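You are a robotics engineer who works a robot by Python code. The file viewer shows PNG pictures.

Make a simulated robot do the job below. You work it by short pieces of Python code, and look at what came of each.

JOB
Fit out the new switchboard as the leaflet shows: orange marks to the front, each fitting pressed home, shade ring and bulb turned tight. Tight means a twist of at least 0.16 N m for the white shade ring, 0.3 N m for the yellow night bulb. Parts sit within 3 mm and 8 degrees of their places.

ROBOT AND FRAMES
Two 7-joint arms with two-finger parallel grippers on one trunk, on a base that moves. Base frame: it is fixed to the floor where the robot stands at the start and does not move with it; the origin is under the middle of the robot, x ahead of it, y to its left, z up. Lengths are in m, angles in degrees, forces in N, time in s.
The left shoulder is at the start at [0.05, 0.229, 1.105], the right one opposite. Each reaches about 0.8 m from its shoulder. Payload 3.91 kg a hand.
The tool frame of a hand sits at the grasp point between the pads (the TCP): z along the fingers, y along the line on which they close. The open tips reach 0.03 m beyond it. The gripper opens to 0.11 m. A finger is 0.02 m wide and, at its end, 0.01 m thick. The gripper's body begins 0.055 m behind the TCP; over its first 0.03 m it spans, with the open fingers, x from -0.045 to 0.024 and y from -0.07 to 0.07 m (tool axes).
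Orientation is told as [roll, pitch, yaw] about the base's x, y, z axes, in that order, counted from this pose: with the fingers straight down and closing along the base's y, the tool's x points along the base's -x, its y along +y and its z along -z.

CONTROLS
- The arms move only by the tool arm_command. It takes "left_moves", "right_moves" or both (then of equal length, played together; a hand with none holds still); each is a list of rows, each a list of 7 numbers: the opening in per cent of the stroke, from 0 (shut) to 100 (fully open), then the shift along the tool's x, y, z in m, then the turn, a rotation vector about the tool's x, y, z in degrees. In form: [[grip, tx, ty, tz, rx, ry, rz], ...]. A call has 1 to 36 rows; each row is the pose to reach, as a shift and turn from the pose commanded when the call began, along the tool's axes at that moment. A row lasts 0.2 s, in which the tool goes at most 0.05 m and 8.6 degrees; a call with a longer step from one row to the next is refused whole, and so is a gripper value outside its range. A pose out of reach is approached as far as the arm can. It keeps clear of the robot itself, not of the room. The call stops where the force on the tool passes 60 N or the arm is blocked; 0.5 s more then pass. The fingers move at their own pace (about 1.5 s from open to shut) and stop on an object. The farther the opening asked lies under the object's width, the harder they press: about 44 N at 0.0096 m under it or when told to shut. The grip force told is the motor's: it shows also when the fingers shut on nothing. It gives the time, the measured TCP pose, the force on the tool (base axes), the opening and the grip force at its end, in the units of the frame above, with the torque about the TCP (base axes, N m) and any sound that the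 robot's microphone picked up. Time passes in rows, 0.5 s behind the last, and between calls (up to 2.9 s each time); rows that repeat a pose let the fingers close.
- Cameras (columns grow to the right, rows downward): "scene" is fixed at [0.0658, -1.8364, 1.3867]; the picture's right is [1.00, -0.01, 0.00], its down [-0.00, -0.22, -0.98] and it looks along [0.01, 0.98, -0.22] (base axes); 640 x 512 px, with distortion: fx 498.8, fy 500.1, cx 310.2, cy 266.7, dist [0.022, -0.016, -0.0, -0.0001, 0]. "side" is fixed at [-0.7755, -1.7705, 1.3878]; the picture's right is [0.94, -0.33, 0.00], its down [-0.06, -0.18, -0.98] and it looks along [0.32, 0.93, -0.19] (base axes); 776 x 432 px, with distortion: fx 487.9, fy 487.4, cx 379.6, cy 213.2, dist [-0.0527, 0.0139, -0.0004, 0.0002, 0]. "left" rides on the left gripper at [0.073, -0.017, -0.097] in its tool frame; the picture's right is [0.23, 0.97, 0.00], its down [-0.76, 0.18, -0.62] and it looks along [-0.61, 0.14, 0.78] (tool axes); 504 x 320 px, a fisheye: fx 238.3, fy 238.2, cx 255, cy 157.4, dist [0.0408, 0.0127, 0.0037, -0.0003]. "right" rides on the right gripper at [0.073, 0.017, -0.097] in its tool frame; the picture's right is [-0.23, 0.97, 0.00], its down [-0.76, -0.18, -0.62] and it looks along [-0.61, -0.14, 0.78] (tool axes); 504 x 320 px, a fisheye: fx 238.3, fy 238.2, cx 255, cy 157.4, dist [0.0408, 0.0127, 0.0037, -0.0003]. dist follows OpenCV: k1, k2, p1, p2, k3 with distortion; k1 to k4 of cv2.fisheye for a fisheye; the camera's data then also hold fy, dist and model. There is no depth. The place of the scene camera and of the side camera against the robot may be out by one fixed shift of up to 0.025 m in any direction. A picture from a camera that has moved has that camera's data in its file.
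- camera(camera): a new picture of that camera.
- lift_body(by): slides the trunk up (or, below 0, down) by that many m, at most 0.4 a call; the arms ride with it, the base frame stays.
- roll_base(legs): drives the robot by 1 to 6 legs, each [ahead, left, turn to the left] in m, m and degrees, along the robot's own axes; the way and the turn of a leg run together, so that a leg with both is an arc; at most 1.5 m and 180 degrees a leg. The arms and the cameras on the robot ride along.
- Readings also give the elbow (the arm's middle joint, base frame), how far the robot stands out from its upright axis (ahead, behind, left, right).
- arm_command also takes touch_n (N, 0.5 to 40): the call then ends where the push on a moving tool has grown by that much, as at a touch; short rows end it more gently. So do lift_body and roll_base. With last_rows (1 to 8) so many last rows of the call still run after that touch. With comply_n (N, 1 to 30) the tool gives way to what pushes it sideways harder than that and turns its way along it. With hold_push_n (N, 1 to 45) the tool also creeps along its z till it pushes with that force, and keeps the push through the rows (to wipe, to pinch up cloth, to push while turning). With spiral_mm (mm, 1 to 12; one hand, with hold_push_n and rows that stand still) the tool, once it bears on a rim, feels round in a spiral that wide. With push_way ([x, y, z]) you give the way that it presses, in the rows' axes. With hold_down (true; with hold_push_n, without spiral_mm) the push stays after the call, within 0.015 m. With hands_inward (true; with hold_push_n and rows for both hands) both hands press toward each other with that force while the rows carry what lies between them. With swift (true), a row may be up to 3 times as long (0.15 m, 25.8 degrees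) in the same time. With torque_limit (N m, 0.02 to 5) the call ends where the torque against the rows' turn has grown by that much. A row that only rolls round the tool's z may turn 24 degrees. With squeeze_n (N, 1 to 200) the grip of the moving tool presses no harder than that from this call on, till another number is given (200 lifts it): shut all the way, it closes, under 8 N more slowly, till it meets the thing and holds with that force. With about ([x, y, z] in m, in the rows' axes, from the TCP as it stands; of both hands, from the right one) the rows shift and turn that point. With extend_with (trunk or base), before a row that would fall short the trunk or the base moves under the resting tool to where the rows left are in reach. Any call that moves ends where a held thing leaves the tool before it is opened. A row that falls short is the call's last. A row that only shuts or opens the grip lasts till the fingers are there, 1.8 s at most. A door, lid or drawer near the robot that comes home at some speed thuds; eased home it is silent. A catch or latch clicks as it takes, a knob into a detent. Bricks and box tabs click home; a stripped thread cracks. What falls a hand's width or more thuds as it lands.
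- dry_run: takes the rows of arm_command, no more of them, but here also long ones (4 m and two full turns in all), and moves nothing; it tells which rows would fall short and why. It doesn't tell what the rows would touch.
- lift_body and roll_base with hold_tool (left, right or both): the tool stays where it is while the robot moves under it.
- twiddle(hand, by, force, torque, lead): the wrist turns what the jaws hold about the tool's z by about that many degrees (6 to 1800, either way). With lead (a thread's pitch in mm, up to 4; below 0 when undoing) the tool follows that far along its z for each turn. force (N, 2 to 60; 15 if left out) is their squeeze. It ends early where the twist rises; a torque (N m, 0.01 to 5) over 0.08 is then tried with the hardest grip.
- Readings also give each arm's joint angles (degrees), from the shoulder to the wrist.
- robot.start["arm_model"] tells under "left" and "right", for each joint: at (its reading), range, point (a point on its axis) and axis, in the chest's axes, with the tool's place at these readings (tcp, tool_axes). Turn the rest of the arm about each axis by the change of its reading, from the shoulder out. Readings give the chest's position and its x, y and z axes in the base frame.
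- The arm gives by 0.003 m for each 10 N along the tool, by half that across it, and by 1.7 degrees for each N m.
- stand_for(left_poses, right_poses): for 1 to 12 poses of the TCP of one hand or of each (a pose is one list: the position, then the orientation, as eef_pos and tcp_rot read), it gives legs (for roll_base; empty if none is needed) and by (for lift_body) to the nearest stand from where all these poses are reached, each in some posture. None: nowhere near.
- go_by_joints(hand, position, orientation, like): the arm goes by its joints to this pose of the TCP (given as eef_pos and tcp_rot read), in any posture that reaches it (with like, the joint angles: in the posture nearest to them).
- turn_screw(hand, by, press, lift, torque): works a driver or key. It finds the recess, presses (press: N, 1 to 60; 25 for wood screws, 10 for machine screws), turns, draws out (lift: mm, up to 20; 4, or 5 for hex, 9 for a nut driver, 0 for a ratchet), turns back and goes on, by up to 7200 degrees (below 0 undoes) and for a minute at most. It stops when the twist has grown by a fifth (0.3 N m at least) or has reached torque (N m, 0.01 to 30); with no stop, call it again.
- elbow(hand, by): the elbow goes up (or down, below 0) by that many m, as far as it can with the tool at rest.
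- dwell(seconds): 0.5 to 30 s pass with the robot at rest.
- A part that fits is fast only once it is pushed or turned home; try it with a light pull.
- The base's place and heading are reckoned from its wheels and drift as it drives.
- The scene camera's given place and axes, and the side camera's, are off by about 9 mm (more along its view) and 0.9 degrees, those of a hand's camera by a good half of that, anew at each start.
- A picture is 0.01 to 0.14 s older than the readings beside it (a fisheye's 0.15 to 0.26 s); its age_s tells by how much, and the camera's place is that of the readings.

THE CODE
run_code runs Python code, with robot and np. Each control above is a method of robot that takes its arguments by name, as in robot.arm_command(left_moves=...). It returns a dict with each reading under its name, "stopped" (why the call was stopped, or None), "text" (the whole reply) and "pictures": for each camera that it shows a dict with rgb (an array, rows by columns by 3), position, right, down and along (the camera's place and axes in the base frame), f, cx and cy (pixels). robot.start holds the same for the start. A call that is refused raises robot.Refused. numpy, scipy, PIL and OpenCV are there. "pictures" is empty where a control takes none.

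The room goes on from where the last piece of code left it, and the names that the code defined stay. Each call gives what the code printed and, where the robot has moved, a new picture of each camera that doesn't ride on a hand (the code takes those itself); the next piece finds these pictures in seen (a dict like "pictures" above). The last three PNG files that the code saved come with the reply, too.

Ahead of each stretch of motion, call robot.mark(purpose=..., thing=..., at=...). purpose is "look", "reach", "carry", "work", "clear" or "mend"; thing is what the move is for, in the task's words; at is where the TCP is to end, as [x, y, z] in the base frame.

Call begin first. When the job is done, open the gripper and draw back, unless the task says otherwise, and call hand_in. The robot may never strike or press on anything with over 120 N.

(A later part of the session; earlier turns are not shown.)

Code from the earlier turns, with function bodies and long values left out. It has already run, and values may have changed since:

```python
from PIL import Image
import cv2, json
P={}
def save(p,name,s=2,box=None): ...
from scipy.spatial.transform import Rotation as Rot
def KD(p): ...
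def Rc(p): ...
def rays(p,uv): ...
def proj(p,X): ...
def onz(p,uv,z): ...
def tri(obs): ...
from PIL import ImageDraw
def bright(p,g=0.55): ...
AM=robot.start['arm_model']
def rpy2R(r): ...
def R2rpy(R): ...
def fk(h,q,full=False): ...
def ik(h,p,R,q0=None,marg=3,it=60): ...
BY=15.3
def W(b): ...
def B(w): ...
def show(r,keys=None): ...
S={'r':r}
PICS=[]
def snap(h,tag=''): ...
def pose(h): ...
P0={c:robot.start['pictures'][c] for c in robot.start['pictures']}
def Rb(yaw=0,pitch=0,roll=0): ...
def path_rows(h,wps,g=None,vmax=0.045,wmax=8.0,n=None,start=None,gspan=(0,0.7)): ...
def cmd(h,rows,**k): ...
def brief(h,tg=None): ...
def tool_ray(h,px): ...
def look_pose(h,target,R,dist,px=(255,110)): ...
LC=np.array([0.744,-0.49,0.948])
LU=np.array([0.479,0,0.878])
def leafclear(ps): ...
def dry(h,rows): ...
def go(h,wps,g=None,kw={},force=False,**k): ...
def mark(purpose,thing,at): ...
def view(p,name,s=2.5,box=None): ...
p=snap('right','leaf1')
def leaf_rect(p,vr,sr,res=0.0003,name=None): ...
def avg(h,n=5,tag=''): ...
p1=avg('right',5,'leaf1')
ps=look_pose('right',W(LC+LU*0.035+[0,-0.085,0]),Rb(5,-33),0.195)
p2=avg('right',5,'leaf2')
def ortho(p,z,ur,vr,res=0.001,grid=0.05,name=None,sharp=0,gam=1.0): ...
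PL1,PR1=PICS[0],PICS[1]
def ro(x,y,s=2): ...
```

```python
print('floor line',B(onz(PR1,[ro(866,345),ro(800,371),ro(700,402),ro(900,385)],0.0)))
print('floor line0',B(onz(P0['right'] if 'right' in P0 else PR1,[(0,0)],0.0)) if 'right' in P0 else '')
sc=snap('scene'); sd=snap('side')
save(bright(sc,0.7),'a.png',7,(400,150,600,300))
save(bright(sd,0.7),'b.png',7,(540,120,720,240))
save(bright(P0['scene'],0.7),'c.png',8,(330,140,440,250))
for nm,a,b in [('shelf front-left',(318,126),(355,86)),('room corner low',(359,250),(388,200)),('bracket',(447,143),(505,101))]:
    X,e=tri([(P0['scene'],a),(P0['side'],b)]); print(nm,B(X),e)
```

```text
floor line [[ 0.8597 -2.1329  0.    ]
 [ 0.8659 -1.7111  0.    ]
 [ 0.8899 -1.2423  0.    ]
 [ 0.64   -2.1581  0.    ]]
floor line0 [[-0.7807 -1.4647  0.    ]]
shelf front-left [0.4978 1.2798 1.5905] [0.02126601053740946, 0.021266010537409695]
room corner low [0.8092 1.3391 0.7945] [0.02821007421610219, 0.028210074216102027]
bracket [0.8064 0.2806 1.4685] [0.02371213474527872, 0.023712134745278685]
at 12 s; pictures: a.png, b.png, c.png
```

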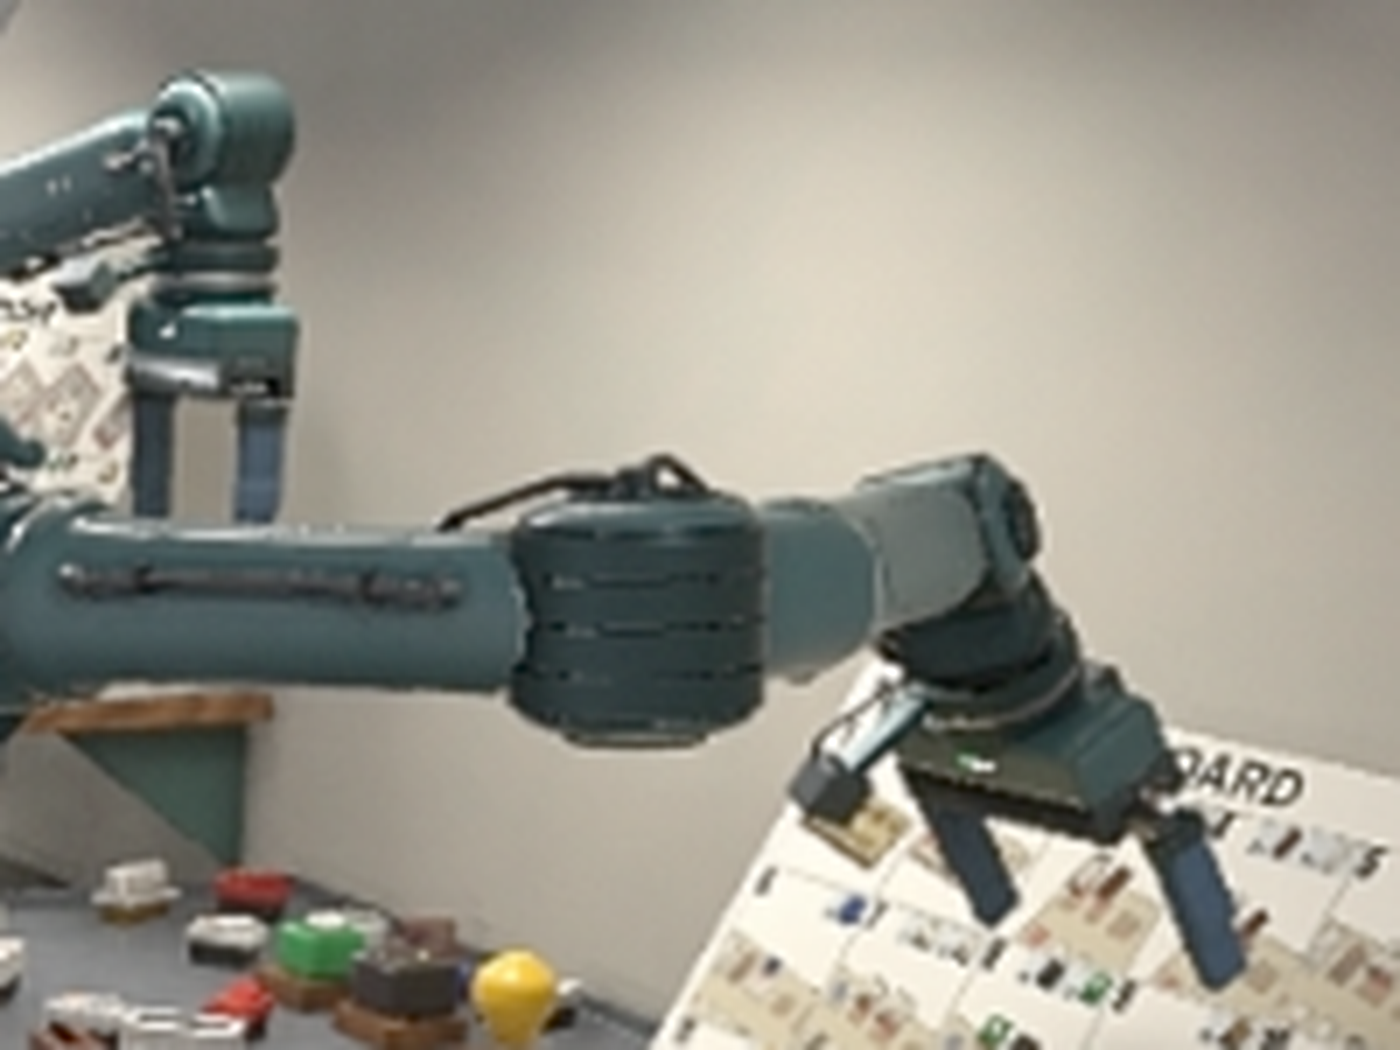

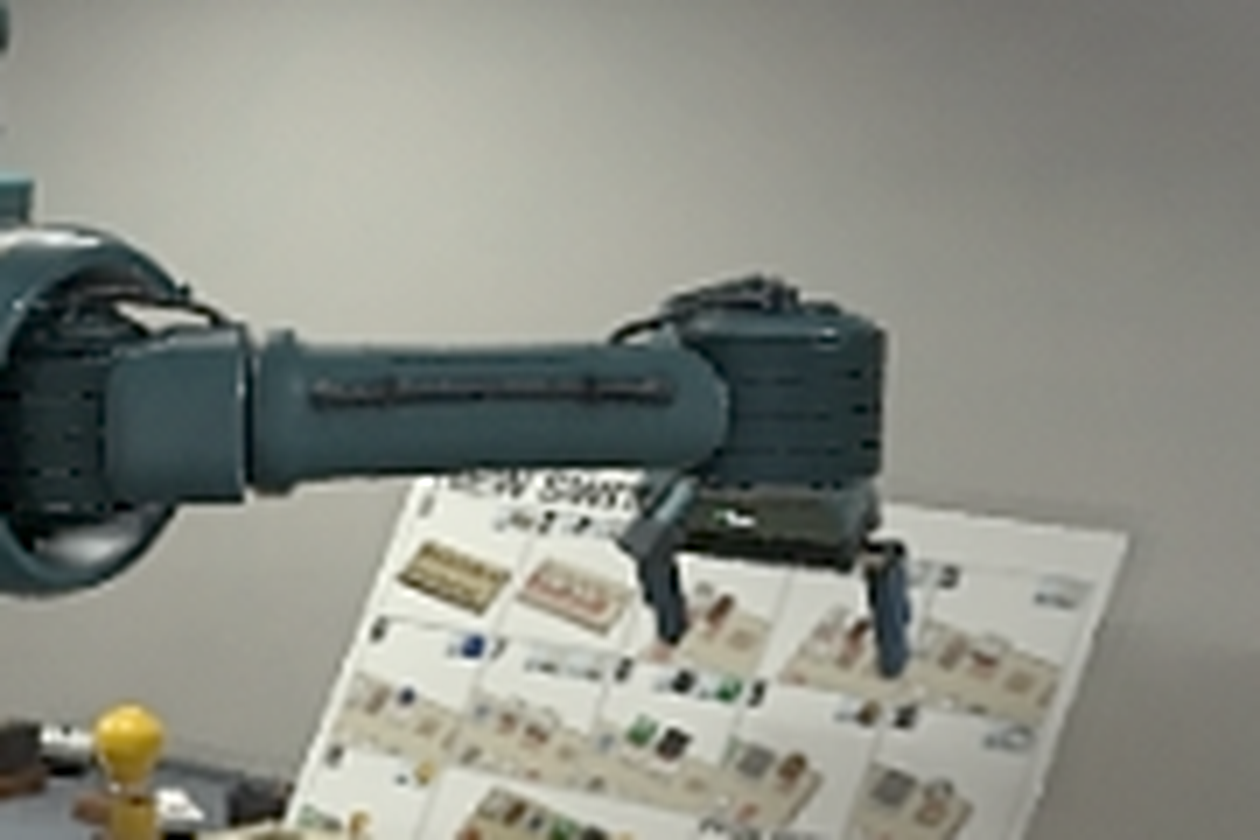

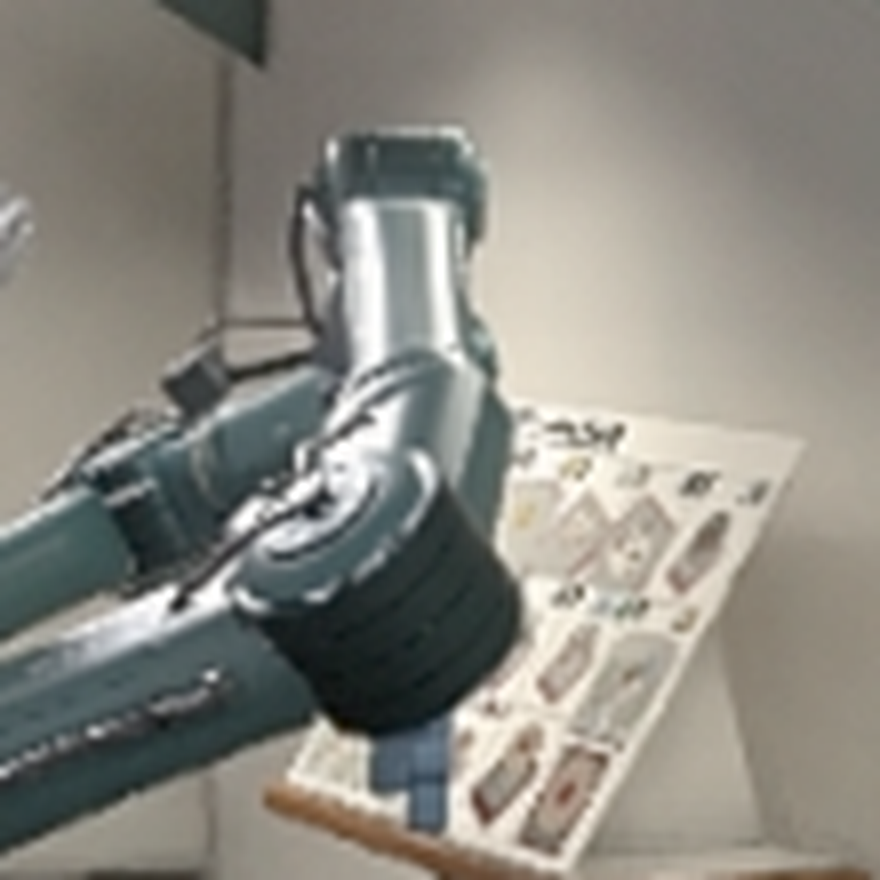

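```python
PARTS={'swa':(0.541,0.0,-65),'swb':(0.487,0.047,82),'swc':(0.70,-0.203,51),'swd':(0.725,0.155,-50),'red1':(0.632,-0.013,33),'red2':(0.80,0.27,-130),'black':(0.785,-0.212,115),
'baseW':(0.565,-0.071,-40),'baseB':(0.483,-0.083,85),'carW':(0.725,0.28,30),'carB':(0.83,0.097,0),'reg':(0.822,-0.028,12),'knob':(0.81,0.038,0),'sockS':(0.527,0.115,135),'sockL':(0.555,0.228,-53),
'green':(0.725,0.05,0),'plug':(0.725,-0.035,0),'holder':(0.597,-0.24,55),'ring':(0.83,0.18,0),'bulb':(0.725,-0.145,0),
'F1':(0.50,-0.335,0),'F4':(0.5,-0.47,0),'F7':(0.50,-0.61,0),'B1':(0.6,-0.335,0),'B5':(0.6,-0.572,0),'B6':(0.6,-0.648,0)}
def chest_frame(u0,v0,psi,zc):
    Rz=Rot.from_euler('z',BY+psi,degrees=True).as_matrix(); return W([u0,v0,zc]),Rz
for (u0,v0,psi,zc) in [(0.11,-0.25,-45,1.14),(0.11,-0.22,-55,1.14)]:
    c,Rz=chest_frame(u0,v0,psi,zc); sh=B(c+Rz@[0.05,0.229,0]); print('stand',u0,v0,psi,'shoulder',sh)
    for k,(u,v,a) in PARTS.items():
        z=0.9 if k[0] in 'FB' else 0.87
        pc=Rz.T@(W([u,v,z])-c)
        best=None
        bear=np.degrees(np.arctan2(v-sh[1],u-sh[0]))
        q,e=ik('left',pc,Rz.T@Rb(bear+90),q0=[100,60,-85,80,-85,90,-50])
        q70=q[6]-(bear+90)
        print(f"{k:7s} d={np.hypot(u-sh[0],v-sh[1]):.3f} bear={bear:4.0f} e={e:.4f} q7(yaw0)={q70:5.0f} phi={a}",q.round(0))
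q=np.array(AM['left']['at']); q2=q.copy(); q2[6]+=10; print(R2rpy(fk('left',q2)[1]))
```

```text
stand 0.11 -0.25 -45 shoulder [ 0.3073 -0.1234  1.14  ]
swa     d=0.264 bear=  28 e=0.0002 q7(yaw0)= -135 phi=-65 [  85.  136. -107.  134. -102.   73.  -18.]
swb     d=0.248 bear=  43 e=0.0000 q7(yaw0)= -143 phi=82 [  55.  144. -105.  137.  -96.   45.  -10.]
swc     d=0.401 bear= -11 e=0.0000 q7(yaw0)= -114 phi=51 [ 83.  83. -97. 104. -94.  77. -36.]
swd     d=0.502 bear=  34 e=0.0000 q7(yaw0)= -175 phi=-50 [  91.  115. -106.   75.  -87.   76.  -51.]
red1    d=0.343 bear=  19 e=0.0001 q7(yaw0)= -137 phi=33 [  85.  119. -103.  117.  -96.   74.  -28.]
red2    d=0.631 bear=  39 e=0.0355 q7(yaw0)= -219 phi=-130 [  50.   81. -142.    5.    3.   79.  -91.]
black   d=0.486 bear= -11 e=0.0000 q7(yaw0)= -128 phi=115 [ 83.  73. -96.  80. -90.  78. -48.]
baseW   d=0.263 bear=  11 e=0.0001 q7(yaw0)= -119 phi=-40 [  83.  119. -104.  134. -102.   73.  -17.]
baseB   d=0.180 bear=  13 e=0.0380 q7(yaw0)= -115 phi=85 [  78.  122. -107.  141. -104.   69.  -12.]
carW    d=0.581 bear=  44 e=0.0000 q7(yaw0)= -203 phi=30 [ 101.  109. -114.   40.  -82.   79.  -69.]
carB    d=0.567 bear=  23 e=0.0000 q7(yaw0)= -179 phi=0 [  85.   90. -106.   48.  -76.   75.  -66.]
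reg     d=0.523 bear=  11 e=0.0000 q7(yaw0)= -156 phi=12 [ 83.  88. -99.  67. -84.  76. -55.]
knob    d=0.528 bear=  18 e=0.0000 q7(yaw0)= -164 phi=0 [  85.   94. -102.   66.  -83.   75.  -56.]
sockS   d=0.324 bear=  47 e=0.0000 q7(yaw0)= -162 phi=135 [  62.  144. -106.  121.  -85.   51.  -25.]
sockL   d=0.430 bear=  55 e=0.0000 q7(yaw0)= -187 phi=-53 [  68.  141. -109.   96.  -74.   57.  -43.]
green   d=0.452 bear=  23 e=0.0000 q7(yaw0)= -156 phi=0 [  87.  111. -103.   90.  -89.   74.  -43.]
plug    d=0.427 bear=  12 e=0.0000 q7(yaw0)= -141 phi=0 [  85.  103. -101.   97.  -91.   74.  -39.]
holder  d=0.312 bear= -22 e=0.0000 q7(yaw0)=  -93 phi=55 [  83.   83.  -99.  124. -100.   77.  -24.]
ring    d=0.604 bear=  30 e=0.0001 q7(yaw0)= -204 phi=0 [  75.   81. -117.   16.  -50.   77.  -84.]
bulb    d=0.418 bear=  -3 e=0.0001 q7(yaw0)= -125 phi=0 [ 83.  90. -98.  99. -92.  76. -38.]
F1      d=0.286 bear= -48 e=0.0000 q7(yaw0)=  -64 phi=0 [ 86.  61. -97. 131. -98.  84. -22.]
F4      d=0.397 bear= -61 e=0.0000 q7(yaw0)=  -65 phi=0 [ 87.  36. -96. 106. -94.  84. -36.]
F7      d=0.523 bear= -68 e=0.0001 q7(yaw0)=  -76 phi=0 [ 87.  10. -95.  69. -91.  84. -55.]
B1      d=0.361 bear= -36 e=0.0001 q7(yaw0)=  -85 phi=0 [ 87.  65. -95. 114. -95.  83. -31.]
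B5      d=0.536 bear= -57 e=0.0001 q7(yaw0)=  -90 phi=0 [ 87.  20. -94.  64. -90.  84. -57.]
B6      d=0.601 bear= -61 e=0.0000 q7(yaw0)= -106 phi=0 [ 86.  -3. -93.  27. -89.  85. -76.]
stand 0.11 -0.22 -55 shoulder [ 0.3263 -0.1296  1.14  ]
swa     d=0.251 bear=  31 e=0.0000 q7(yaw0)= -133 phi=-65 [  64.  144. -105.  136.  -98.   53.  -12.]
swb     d=0.239 bear=  48 e=0.0000 q7(yaw0)= -138 phi=82 [  19.  142. -109.  139.  -92.    7.   -1.]
swc     d=0.381 bear= -11 e=0.0000 q7(yaw0)= -112 phi=51 [ 83.  96. -99. 108. -94.  75. -33.]
swd     d=0.490 bear=  36 e=0.0000 q7(yaw0)= -175 phi=-50 [  95.  129. -105.   79.  -91.   79.  -49.]
red1    d=0.327 bear=  21 e=0.0001 q7(yaw0)= -137 phi=33 [  87.  133. -105.  121.  -97.   74.  -26.]
red2    d=0.620 bear=  40 e=0.0115 q7(yaw0)= -217 phi=-130 [ 129.  101. -139.    7.  -81.   81.  -87.]
black   d=0.466 bear= -10 e=0.0000 q7(yaw0)= -125 phi=115 [ 83.  86. -97.  86. -90.  76. -45.]
baseW   d=0.246 bear=  14 e=0.0001 q7(yaw0)= -119 phi=-40 [  84.  133. -107.  137. -104.   73.  -15.]
baseB   d=0.164 bear=  17 e=0.0513 q7(yaw0)= -116 phi=85 [  72.  132. -109.  141. -103.   62.  -10.]
carW    d=0.572 bear=  46 e=0.0000 q7(yaw0)= -202 phi=30 [ 101.  124. -105.   46.  -91.   82.  -66.]
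carB    d=0.552 bear=  24 e=0.0000 q7(yaw0)= -176 phi=0 [  93.  106. -110.   56.  -81.   76.  -62.]
reg     d=0.506 bear=  12 e=0.0000 q7(yaw0)= -154 phi=12 [  87.  102. -103.   74.  -85.   75.  -52.]
knob    d=0.512 bear=  19 e=0.0000 q7(yaw0)= -162 phi=0 [  90.  108. -106.   72.  -85.   75.  -53.]
sockS   d=0.316 bear=  51 e=0.0000 q7(yaw0)= -180 phi=135 [  34.  144. -114.  123.  -57.   21.  -40.]
sockL   d=0.425 bear=  57 e=0.0001 q7(yaw0)= -202 phi=-53 [  50.  144. -121.   98.  -48.   39.  -55.]
green   d=0.437 bear=  24 e=0.0000 q7(yaw0)= -155 phi=0 [  90.  125. -105.   94.  -91.   76.  -41.]
plug    d=0.410 bear=  13 e=0.0000 q7(yaw0)= -140 phi=0 [  87.  117. -103.  101.  -92.   74.  -37.]
holder  d=0.292 bear= -22 e=0.0001 q7(yaw0)=  -90 phi=55 [  82.   94. -100.  128. -101.   76.  -22.]
ring    d=0.591 bear=  32 e=0.0001 q7(yaw0)= -195 phi=0 [ 103.  102. -121.   33.  -76.   78.  -74.]
bulb    d=0.399 bear=  -2 e=0.0000 q7(yaw0)= -123 phi=0 [  84.  103. -100.  104.  -93.   74.  -35.]
F1      d=0.269 bear= -50 e=0.0000 q7(yaw0)=  -60 phi=0 [ 86.  70. -97. 134. -99.  83. -20.]
F4      d=0.382 bear= -63 e=0.0002 q7(yaw0)=  -61 phi=0 [ 87.  45. -96. 109. -95.  83. -34.]
F7      d=0.511 bear= -70 e=0.0000 q7(yaw0)=  -72 phi=0 [ 87.  21. -95.  73. -91.  84. -52.]
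B1      d=0.342 bear= -37 e=0.0001 q7(yaw0)=  -82 phi=0 [ 86.  76. -96. 119. -95.  82. -29.]
B5      d=0.520 bear= -58 e=0.0000 q7(yaw0)=  -86 phi=0 [ 87.  31. -94.  70. -90.  84. -54.]
B6      d=0.586 bear= -62 e=0.0001 q7(yaw0)=  -98 phi=0 [ 86.  12. -93.  39. -89.  84. -70.]
[-0.0346 -0.0637 10.0802]
at 12 s; pictures: none, as the robot has not moved
```

```python
save(bright(sc),'a.png',5,(280,310,460,512))
save(bright(sd),'b.png',5,(410,240,600,432))
def onplane(p,uv,p0,n):
    d=rays(p,[uv])[0]; o=p['position']; return o+d*((p0-o)@n)/(d@n)
off=np.array([0.018,0.04,-0.025])
for (pp,base,uv) in [(P0['scene'],(0,0,0),(341,425)),(sc,(0.1899,-0.2121,11.8),(410,447))]:
    Rz=Rot.from_euler('z',base[2],degrees=True).as_matrix(); o=np.array([base[0],base[1],0])
    X=onplane(pp,uv,o+Rz@[0,-0.13,0]-off,Rz[:,1])+off; print(Rz.T@(X-o))
poses=[]
for k,yaw,z in [('carB',0,0.87),('F7',0,0.9),('B5',0,0.9),('red2',50,0.87),('baseB',85,0.87)]:
    u,v,a=PARTS[k]; poses.append(W([u,v,z]).tolist()+[0,0,BY+yaw])
print(robot.stand_for(left_poses=poses)['text'])
```

```text
[ 0.2123 -0.13    0.4006]
[ 0.2197 -0.13    0.4141]
legs: None
by: None
at 12 s; pictures: scene, side, a.png, b.png
```

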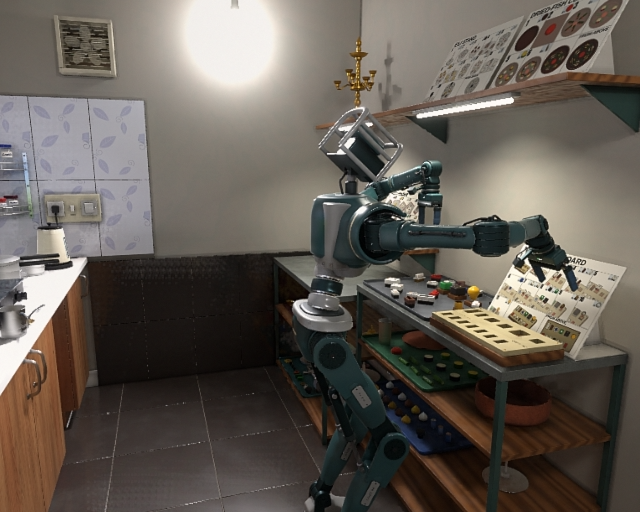

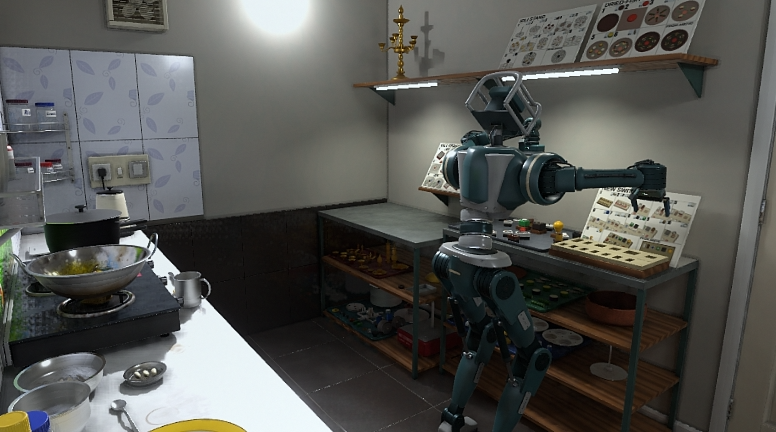

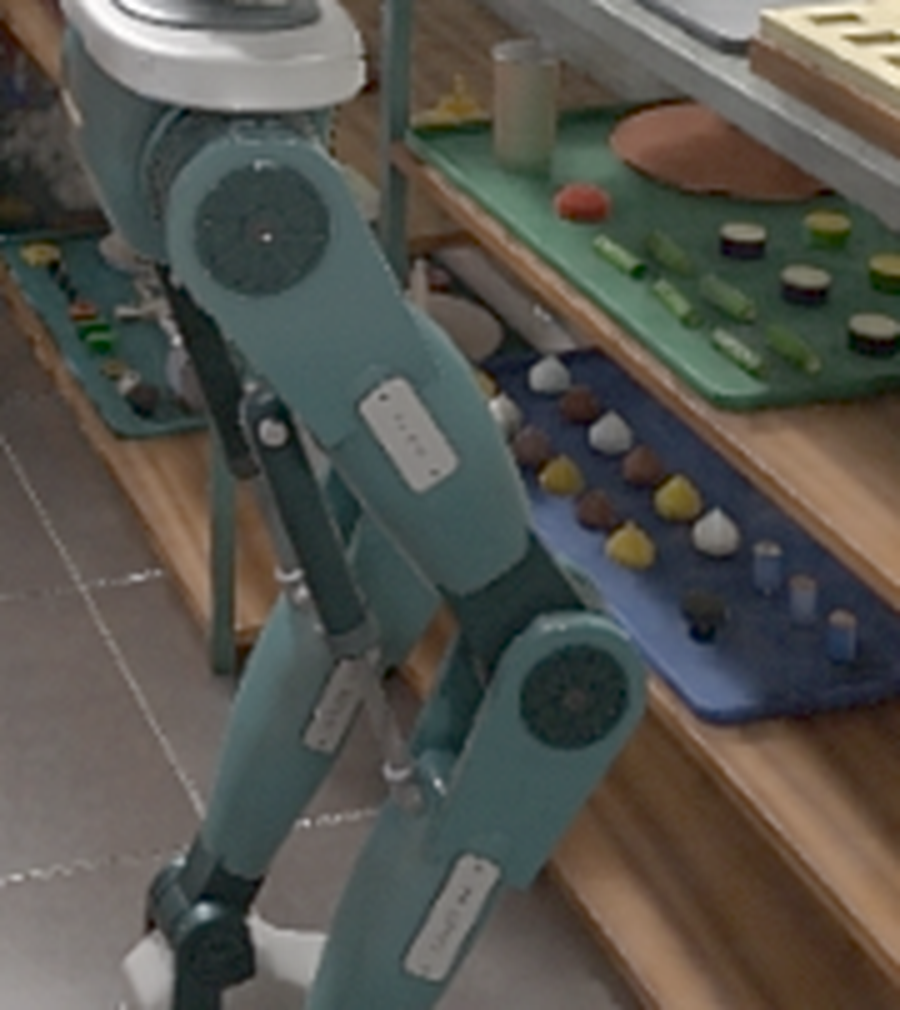

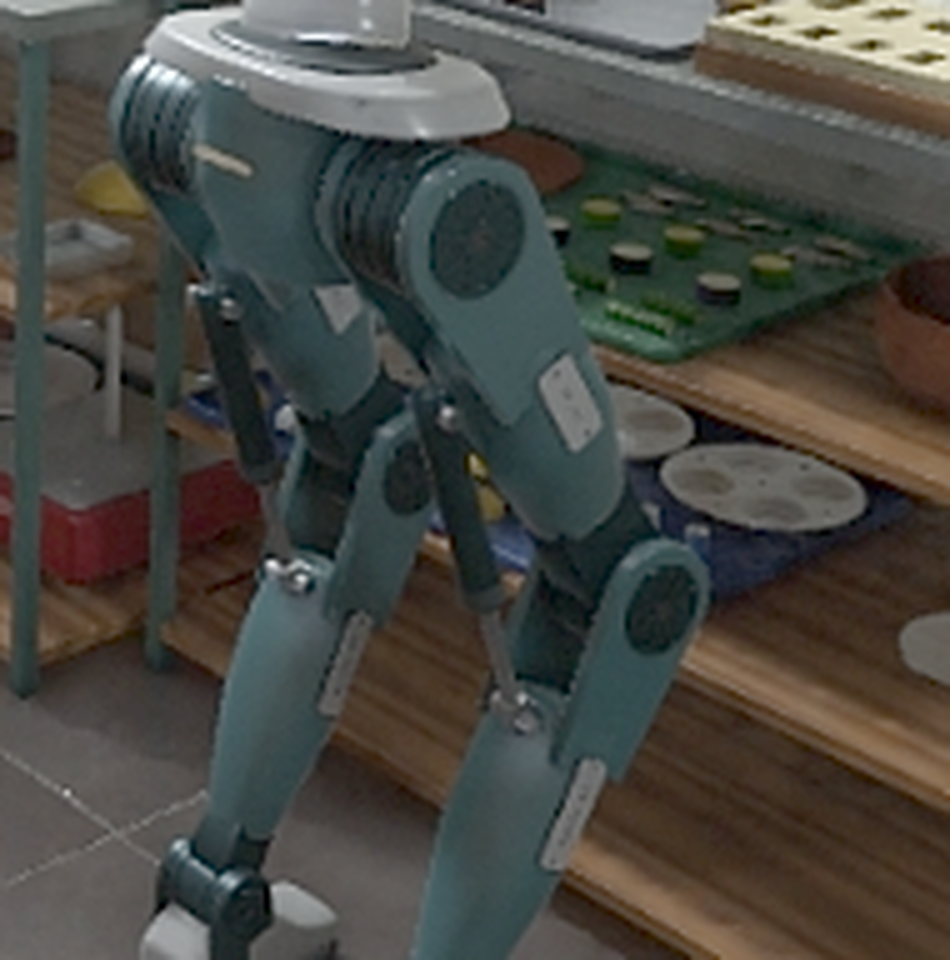

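```python
def base_uv():
    x,y,h=S['r']['robot x, y, heading']; b=B([x,y,0]); return b[0],b[1],h-BY
def roll_to(u,v,psi,**k):
    u0,v0,p0=base_uv(); th=psi-p0
    d=Rot.from_euler('z',-(p0+th/2),degrees=True).apply([u-u0,v-v0,0])/np.sinc(np.radians(th/2)/np.pi)
    r=robot.roll_base(legs=[[float(d[0]),float(d[1]),float(th)]],**k); S['r']=r
    print('base',np.round(base_uv(),4),'stopped',r['stopped']); return r
park=(W([0.38,-0.58,1.08]),Rb(-25))
mark('clear','leaflet',park[0])
go('right',[park])
mark('reach','red switch',W([0.506,-0.302,1.16]))
roll_to(0.11,-0.173,-40); brief('left'); print(S['r']['text'])
p=avg('left',4,'standI'); view(p,'l.png',3)
```

```text
t=14.5 right uvz [ 0.3797 -0.5792  1.0779] rpy_b [  0.1  -0.5 -24.9] F [1.2 0.7 0. ] T [0.01, 0.02, 0.02] w 0.1096 g 0.1 q [108.8, 86.1, -85.6, 139.7, -71.5, 103.6, -102.7]   ('err mm', array([-0.3,  0.8, -2.1]))
base [  0.1118  -0.177  -40.    ] stopped None
t=16.6 left uvz [ 0.509  -0.3059  1.1618] rpy_b [  0.   -0.1 -39.9] F [-0.6  0.1 -0.3] T [0.02, 0.02, 0.02] w 0.11 g 0.1 q [109.7, 41.8, -80.4, 109.0, -68.0, 106.1, -108.4]   
t: 16.6
left_eef_pos: [0.5717, -0.1607, 1.1618]
left_tcp_rot: [0.0, -0.1, -24.6]
left_force: [-0.6, -0.1, -0.3]
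left_ft_torque: [0.02, 0.02, 0.02]
left_gripper_width: 0.11
left_grip_force: 0.1
left_joint angles: [109.7, 41.8, -80.4, 109.0, -68.0, 106.1, -108.4]
left_elbow: [0.5857, 0.1223, 1.2626]
right_eef_pos: [0.2707, -0.5325, 1.0785]
right_tcp_rot: [0.0, -0.3, -46.1]
right_force: [-0.3, -0.2, -0.6]
right_ft_torque: [0.03, 0.01, 0.05]
right_gripper_width: 0.1096
right_grip_force: 0.1
right_joint angles: [108.8, 86.0, -85.6, 139.6, -71.5, 103.6, -102.7]
right_elbow: [0.0119, -0.6663, 1.1914]
trunk travel left (down, up): [-0.396, 0.107]
robot x, y, heading: [0.1545, -0.1412, -24.7]
stands out: [0.432, 0.295, 0.483, 0.599]
chest position: [0.1555, -0.1405, 1.1757]
chest axes: [[0.9087, -0.4174, -0.0002], [0.4174, 0.9087, 0.0002], [0.0001, -0.0003, 1.0]]
stops so far: 1
at 17 s; pictures: scene, side, l.png
```

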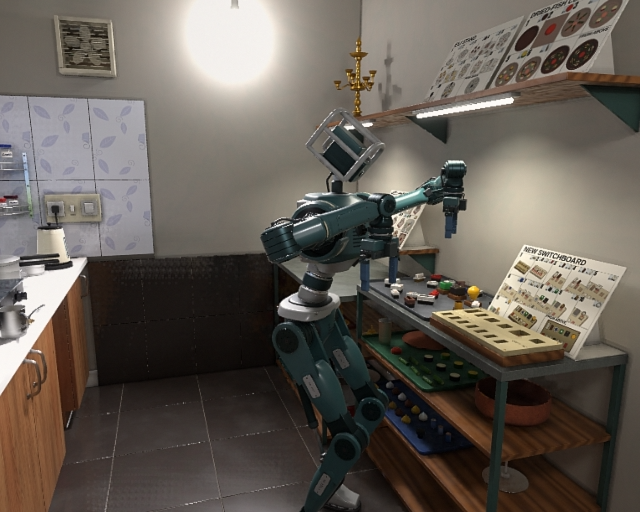

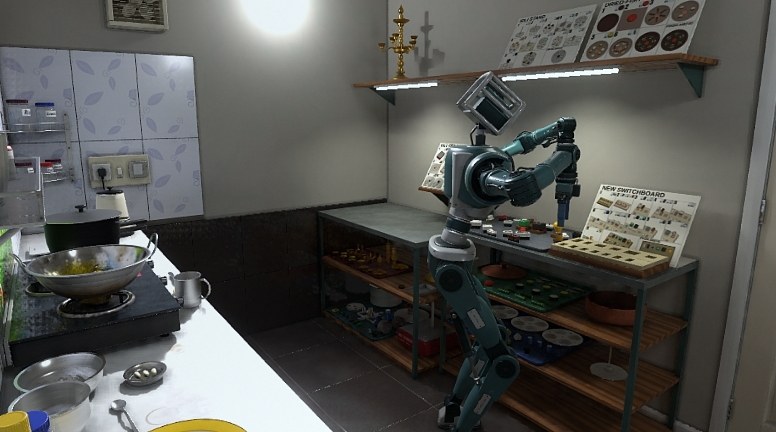

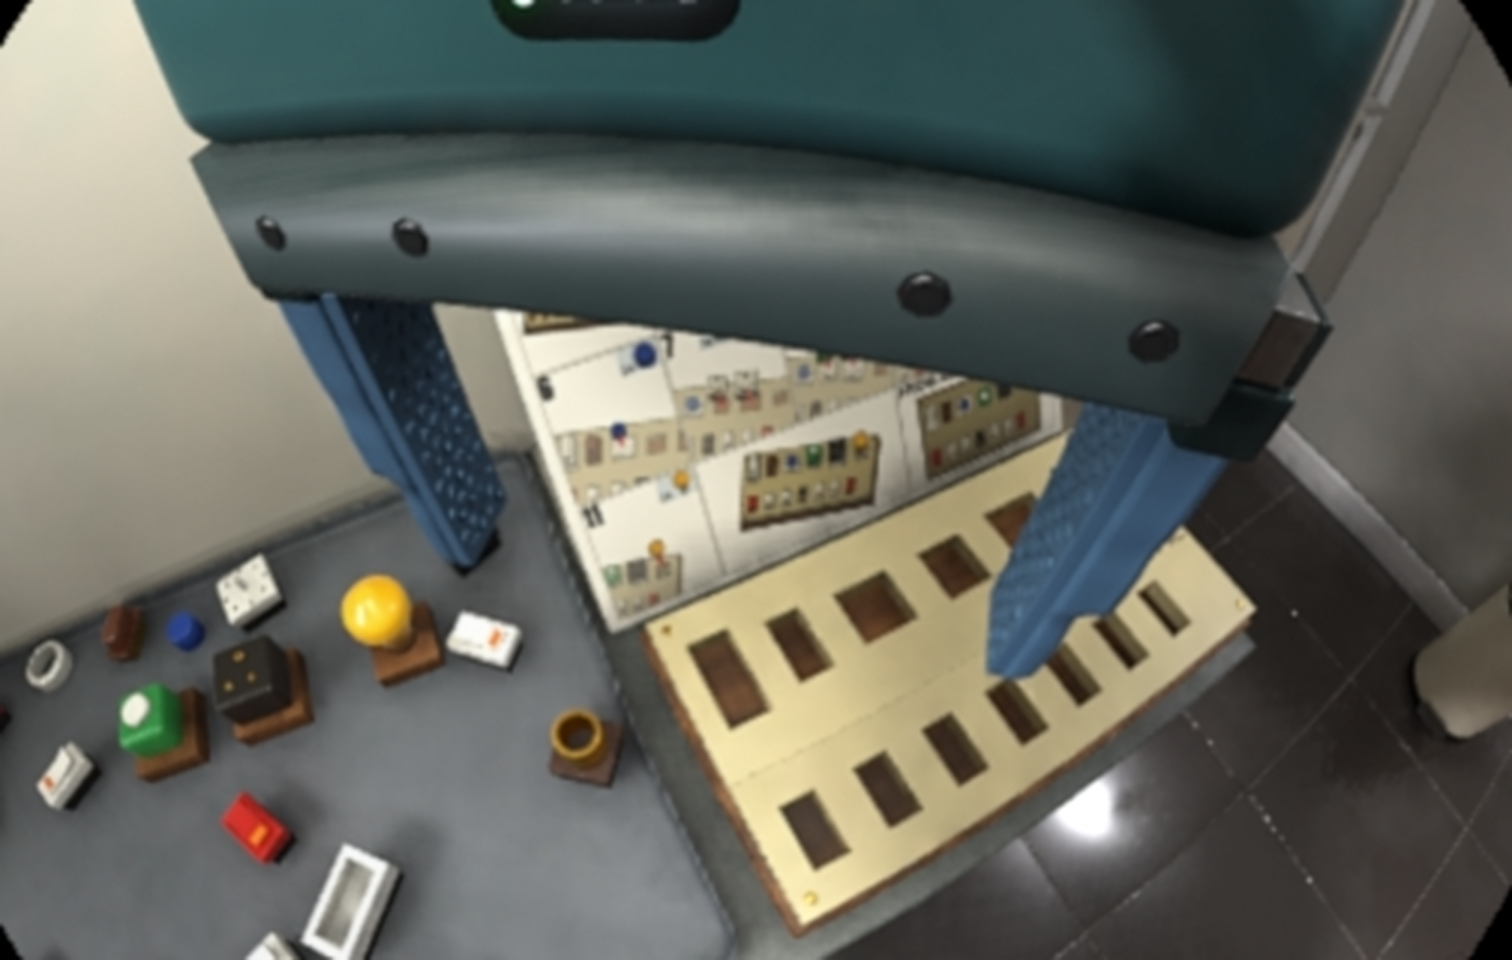

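```python
H='left'
def gp(w): return float(np.clip(w/0.11*100,0,100))
ps=(W([0.632,-0.013,0.94]),Rb(33))
mark('reach','red switch',W([0.632,-0.013,0.868]))
go(H,[ps],g=gp(0.046))
p=avg(H,4,'red1 hover'); view(p,'l.png',3)
ortho(p,0.845,(0.53,0.87),(-0.2,0.25),0.0003,grid=0.025,name='a.png');
```

```text
t=19.2 left uvz [ 0.6306 -0.0143  0.9408] rpy_b [-0.3  0.2 32.8] F [ 0.   0.1 -0.5] T [-0.01, 0.0, -0.01] w 0.0461 g 0.1 q [93.6, 102.2, -101.7, 120.8, -94.8, 83.2, -88.2]   ('err mm', array([-1.4, -1.3,  0.8]))
at 19 s; pictures: scene, side, l.png, a.png
```

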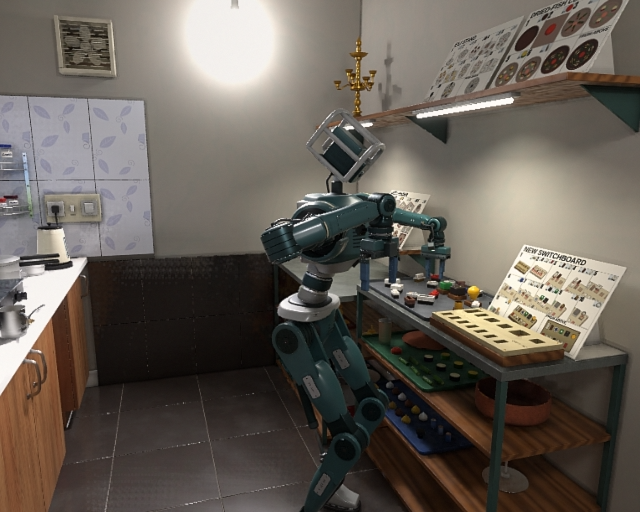

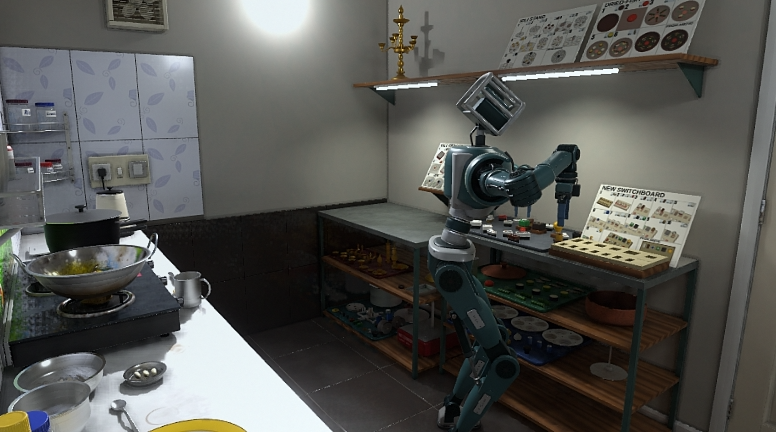

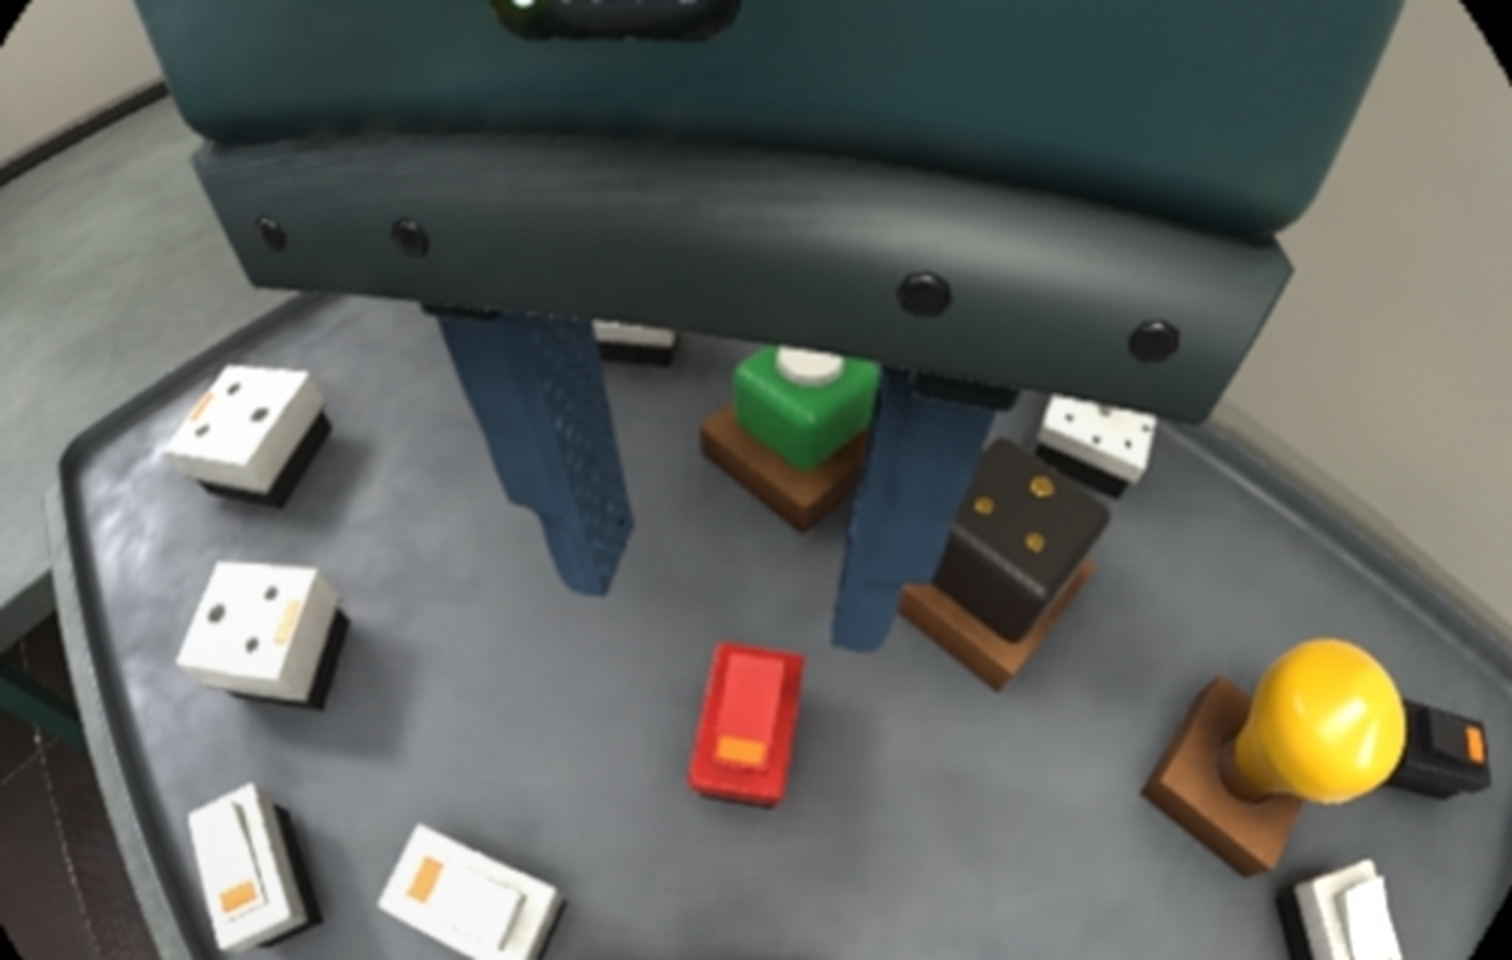

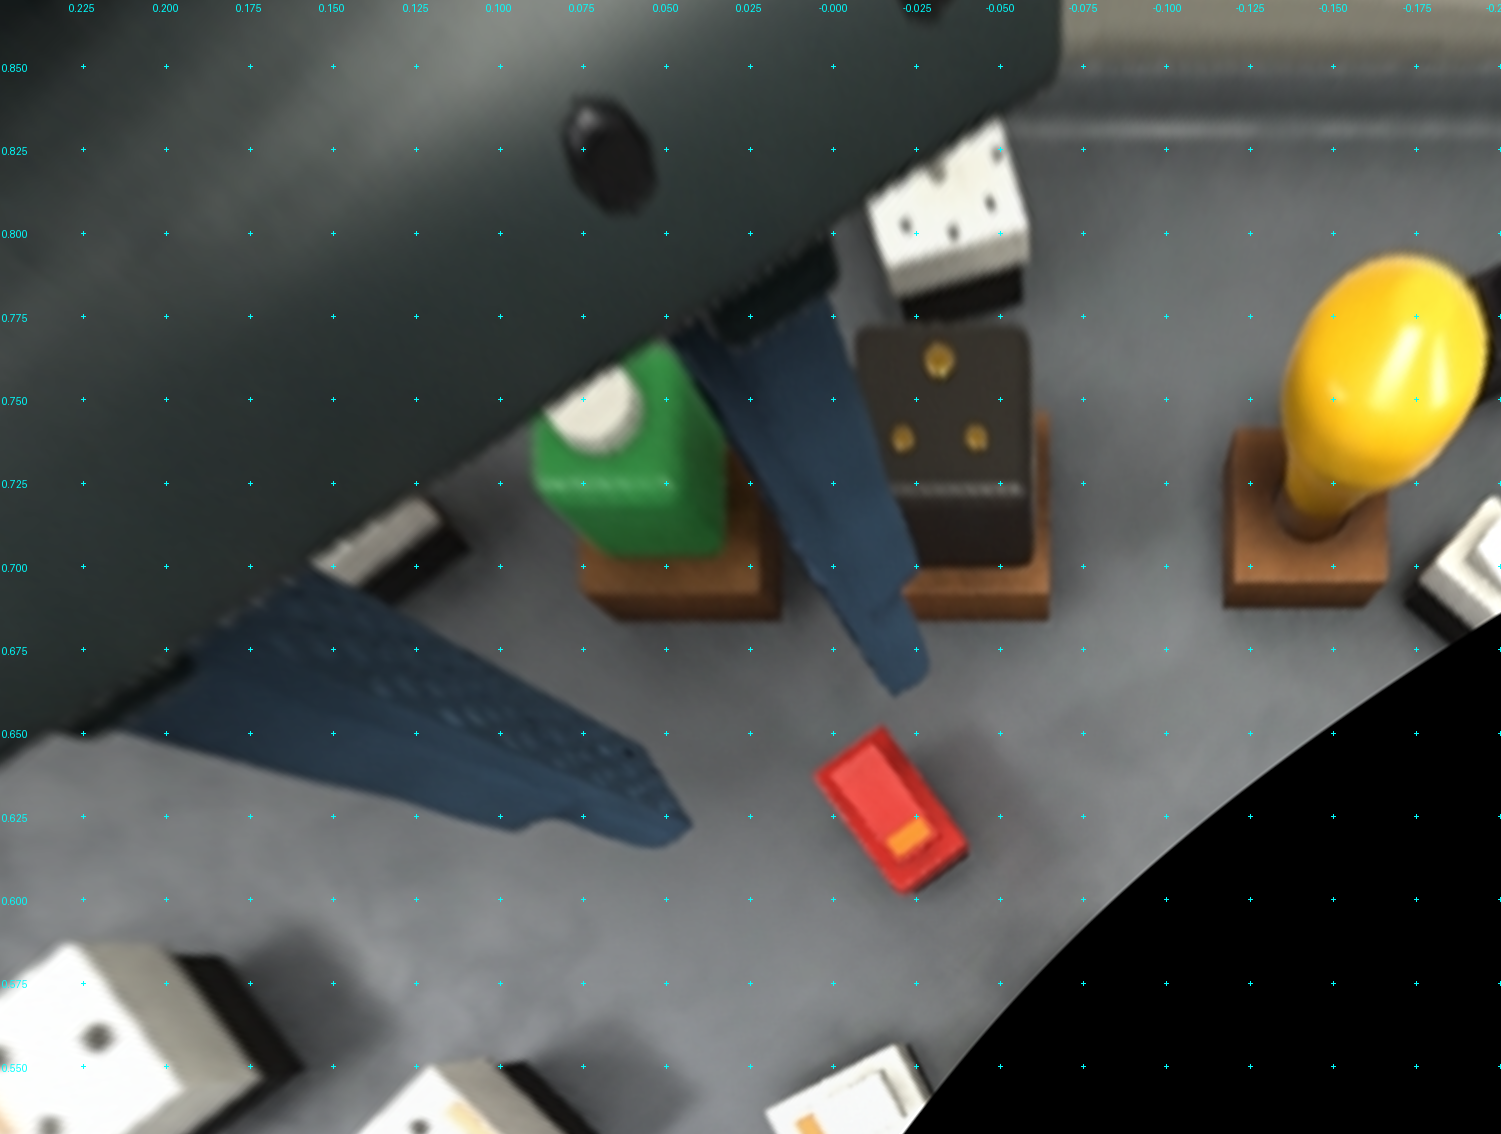

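```python
for p in PICS:
    if p['cam'] in('left','right'):
        t,R=p['tcp']; print(p['cam'],p['tag'],R.T@(p['position']-t), (Rc(p)@R).round(4).ravel())
def zoomv(p,c,half=40,s=12,pts=None,gam=0.7,name=None,segs=None):
    # c in raw px; shown rotated 180 deg
    hx,hy=(half,half) if np.isscalar(half) else half
    cx,cy=c; M=np.array([[-s,0,s*(cx+hx)],[0,-s,s*(cy+hy)]],float)
    m=cv2.warpAffine(p['rgb'],M,(int(2*hx*s),int(2*hy*s)),flags=cv2.INTER_CUBIC)
    m=(255*(m/255.)**gam).astype(np.uint8); m=np.ascontiguousarray(m)
    f=lambda q:(np.array(q).reshape(-1,2)@M[:,:2].T+M[:,2])
    if pts is not None:
        for q in f(pts): cv2.circle(m,(int(q[0]*16),int(q[1]*16)),32,(0,255,0),-1,cv2.LINE_AA,4)
    if segs is not None:
        for sg in segs: cv2.polylines(m,[(f(sg)*16).astype(np.int32)],False,(0,255,0),1,cv2.LINE_AA,4)
    if name: Image.fromarray(m).save(name)
    return m,(lambda x,y:(cx+hx-x/s,cy+hy-y/s))
def tippts(p,w):
    t,R=p['tcp']; return t+np.array([[x,sg*(w/2+o),0.03] for x in(-0.01,0.01) for sg in(-1,1) for o in(0,0.01)])@R.T
pI,pH=[p for p in PICS if p['tag']=='standI'][0],P['left']
zoomv(pH,(262,125),(80,45),9,proj(pH,tippts(pH,0.0461)),name='a.png',gam=0.6)
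zoomv(pI,(255,140),(130,55),6,proj(pI,tippts(pI,0.11)),name='b.png',gam=0.6);
```

```text
left stand1 [ 0.0734 -0.0169 -0.0971] [ 0.2293  0.9734 -0.0024 -0.7608  0.1777 -0.6241 -0.6071  0.1449  0.7813]
right stand1 [ 0.0732  0.0176 -0.097 ] [-0.2258  0.9742 -0.0002 -0.7619 -0.1767 -0.6231 -0.607  -0.1406  0.7822]
right leaf1 [ 0.0729  0.0184 -0.0977] [-0.2267  0.974  -0.0015 -0.7606 -0.178  -0.6243 -0.6083 -0.1404  0.7812]
right leaf1 [ 0.0729  0.0184 -0.0977] [-0.2267  0.974  -0.0015 -0.7606 -0.178  -0.6243 -0.6083 -0.1404  0.7812]
right leaf2 [ 0.0732  0.0186 -0.0971] [-0.2272  0.9739 -0.0006 -0.7615 -0.1781 -0.6232 -0.607  -0.1411  0.7821]
left standI [ 0.073 -0.018 -0.097] [ 0.2258  0.9742 -0.0003 -0.7631  0.1767 -0.6217 -0.6056  0.1406  0.7833]
left red1 hover [ 0.0731 -0.0158 -0.0973] [ 0.2273  0.9738 -0.0027 -0.7607  0.1758 -0.6249 -0.6081  0.1441  0.7807]
at 19 s; pictures: a.png, b.png
```

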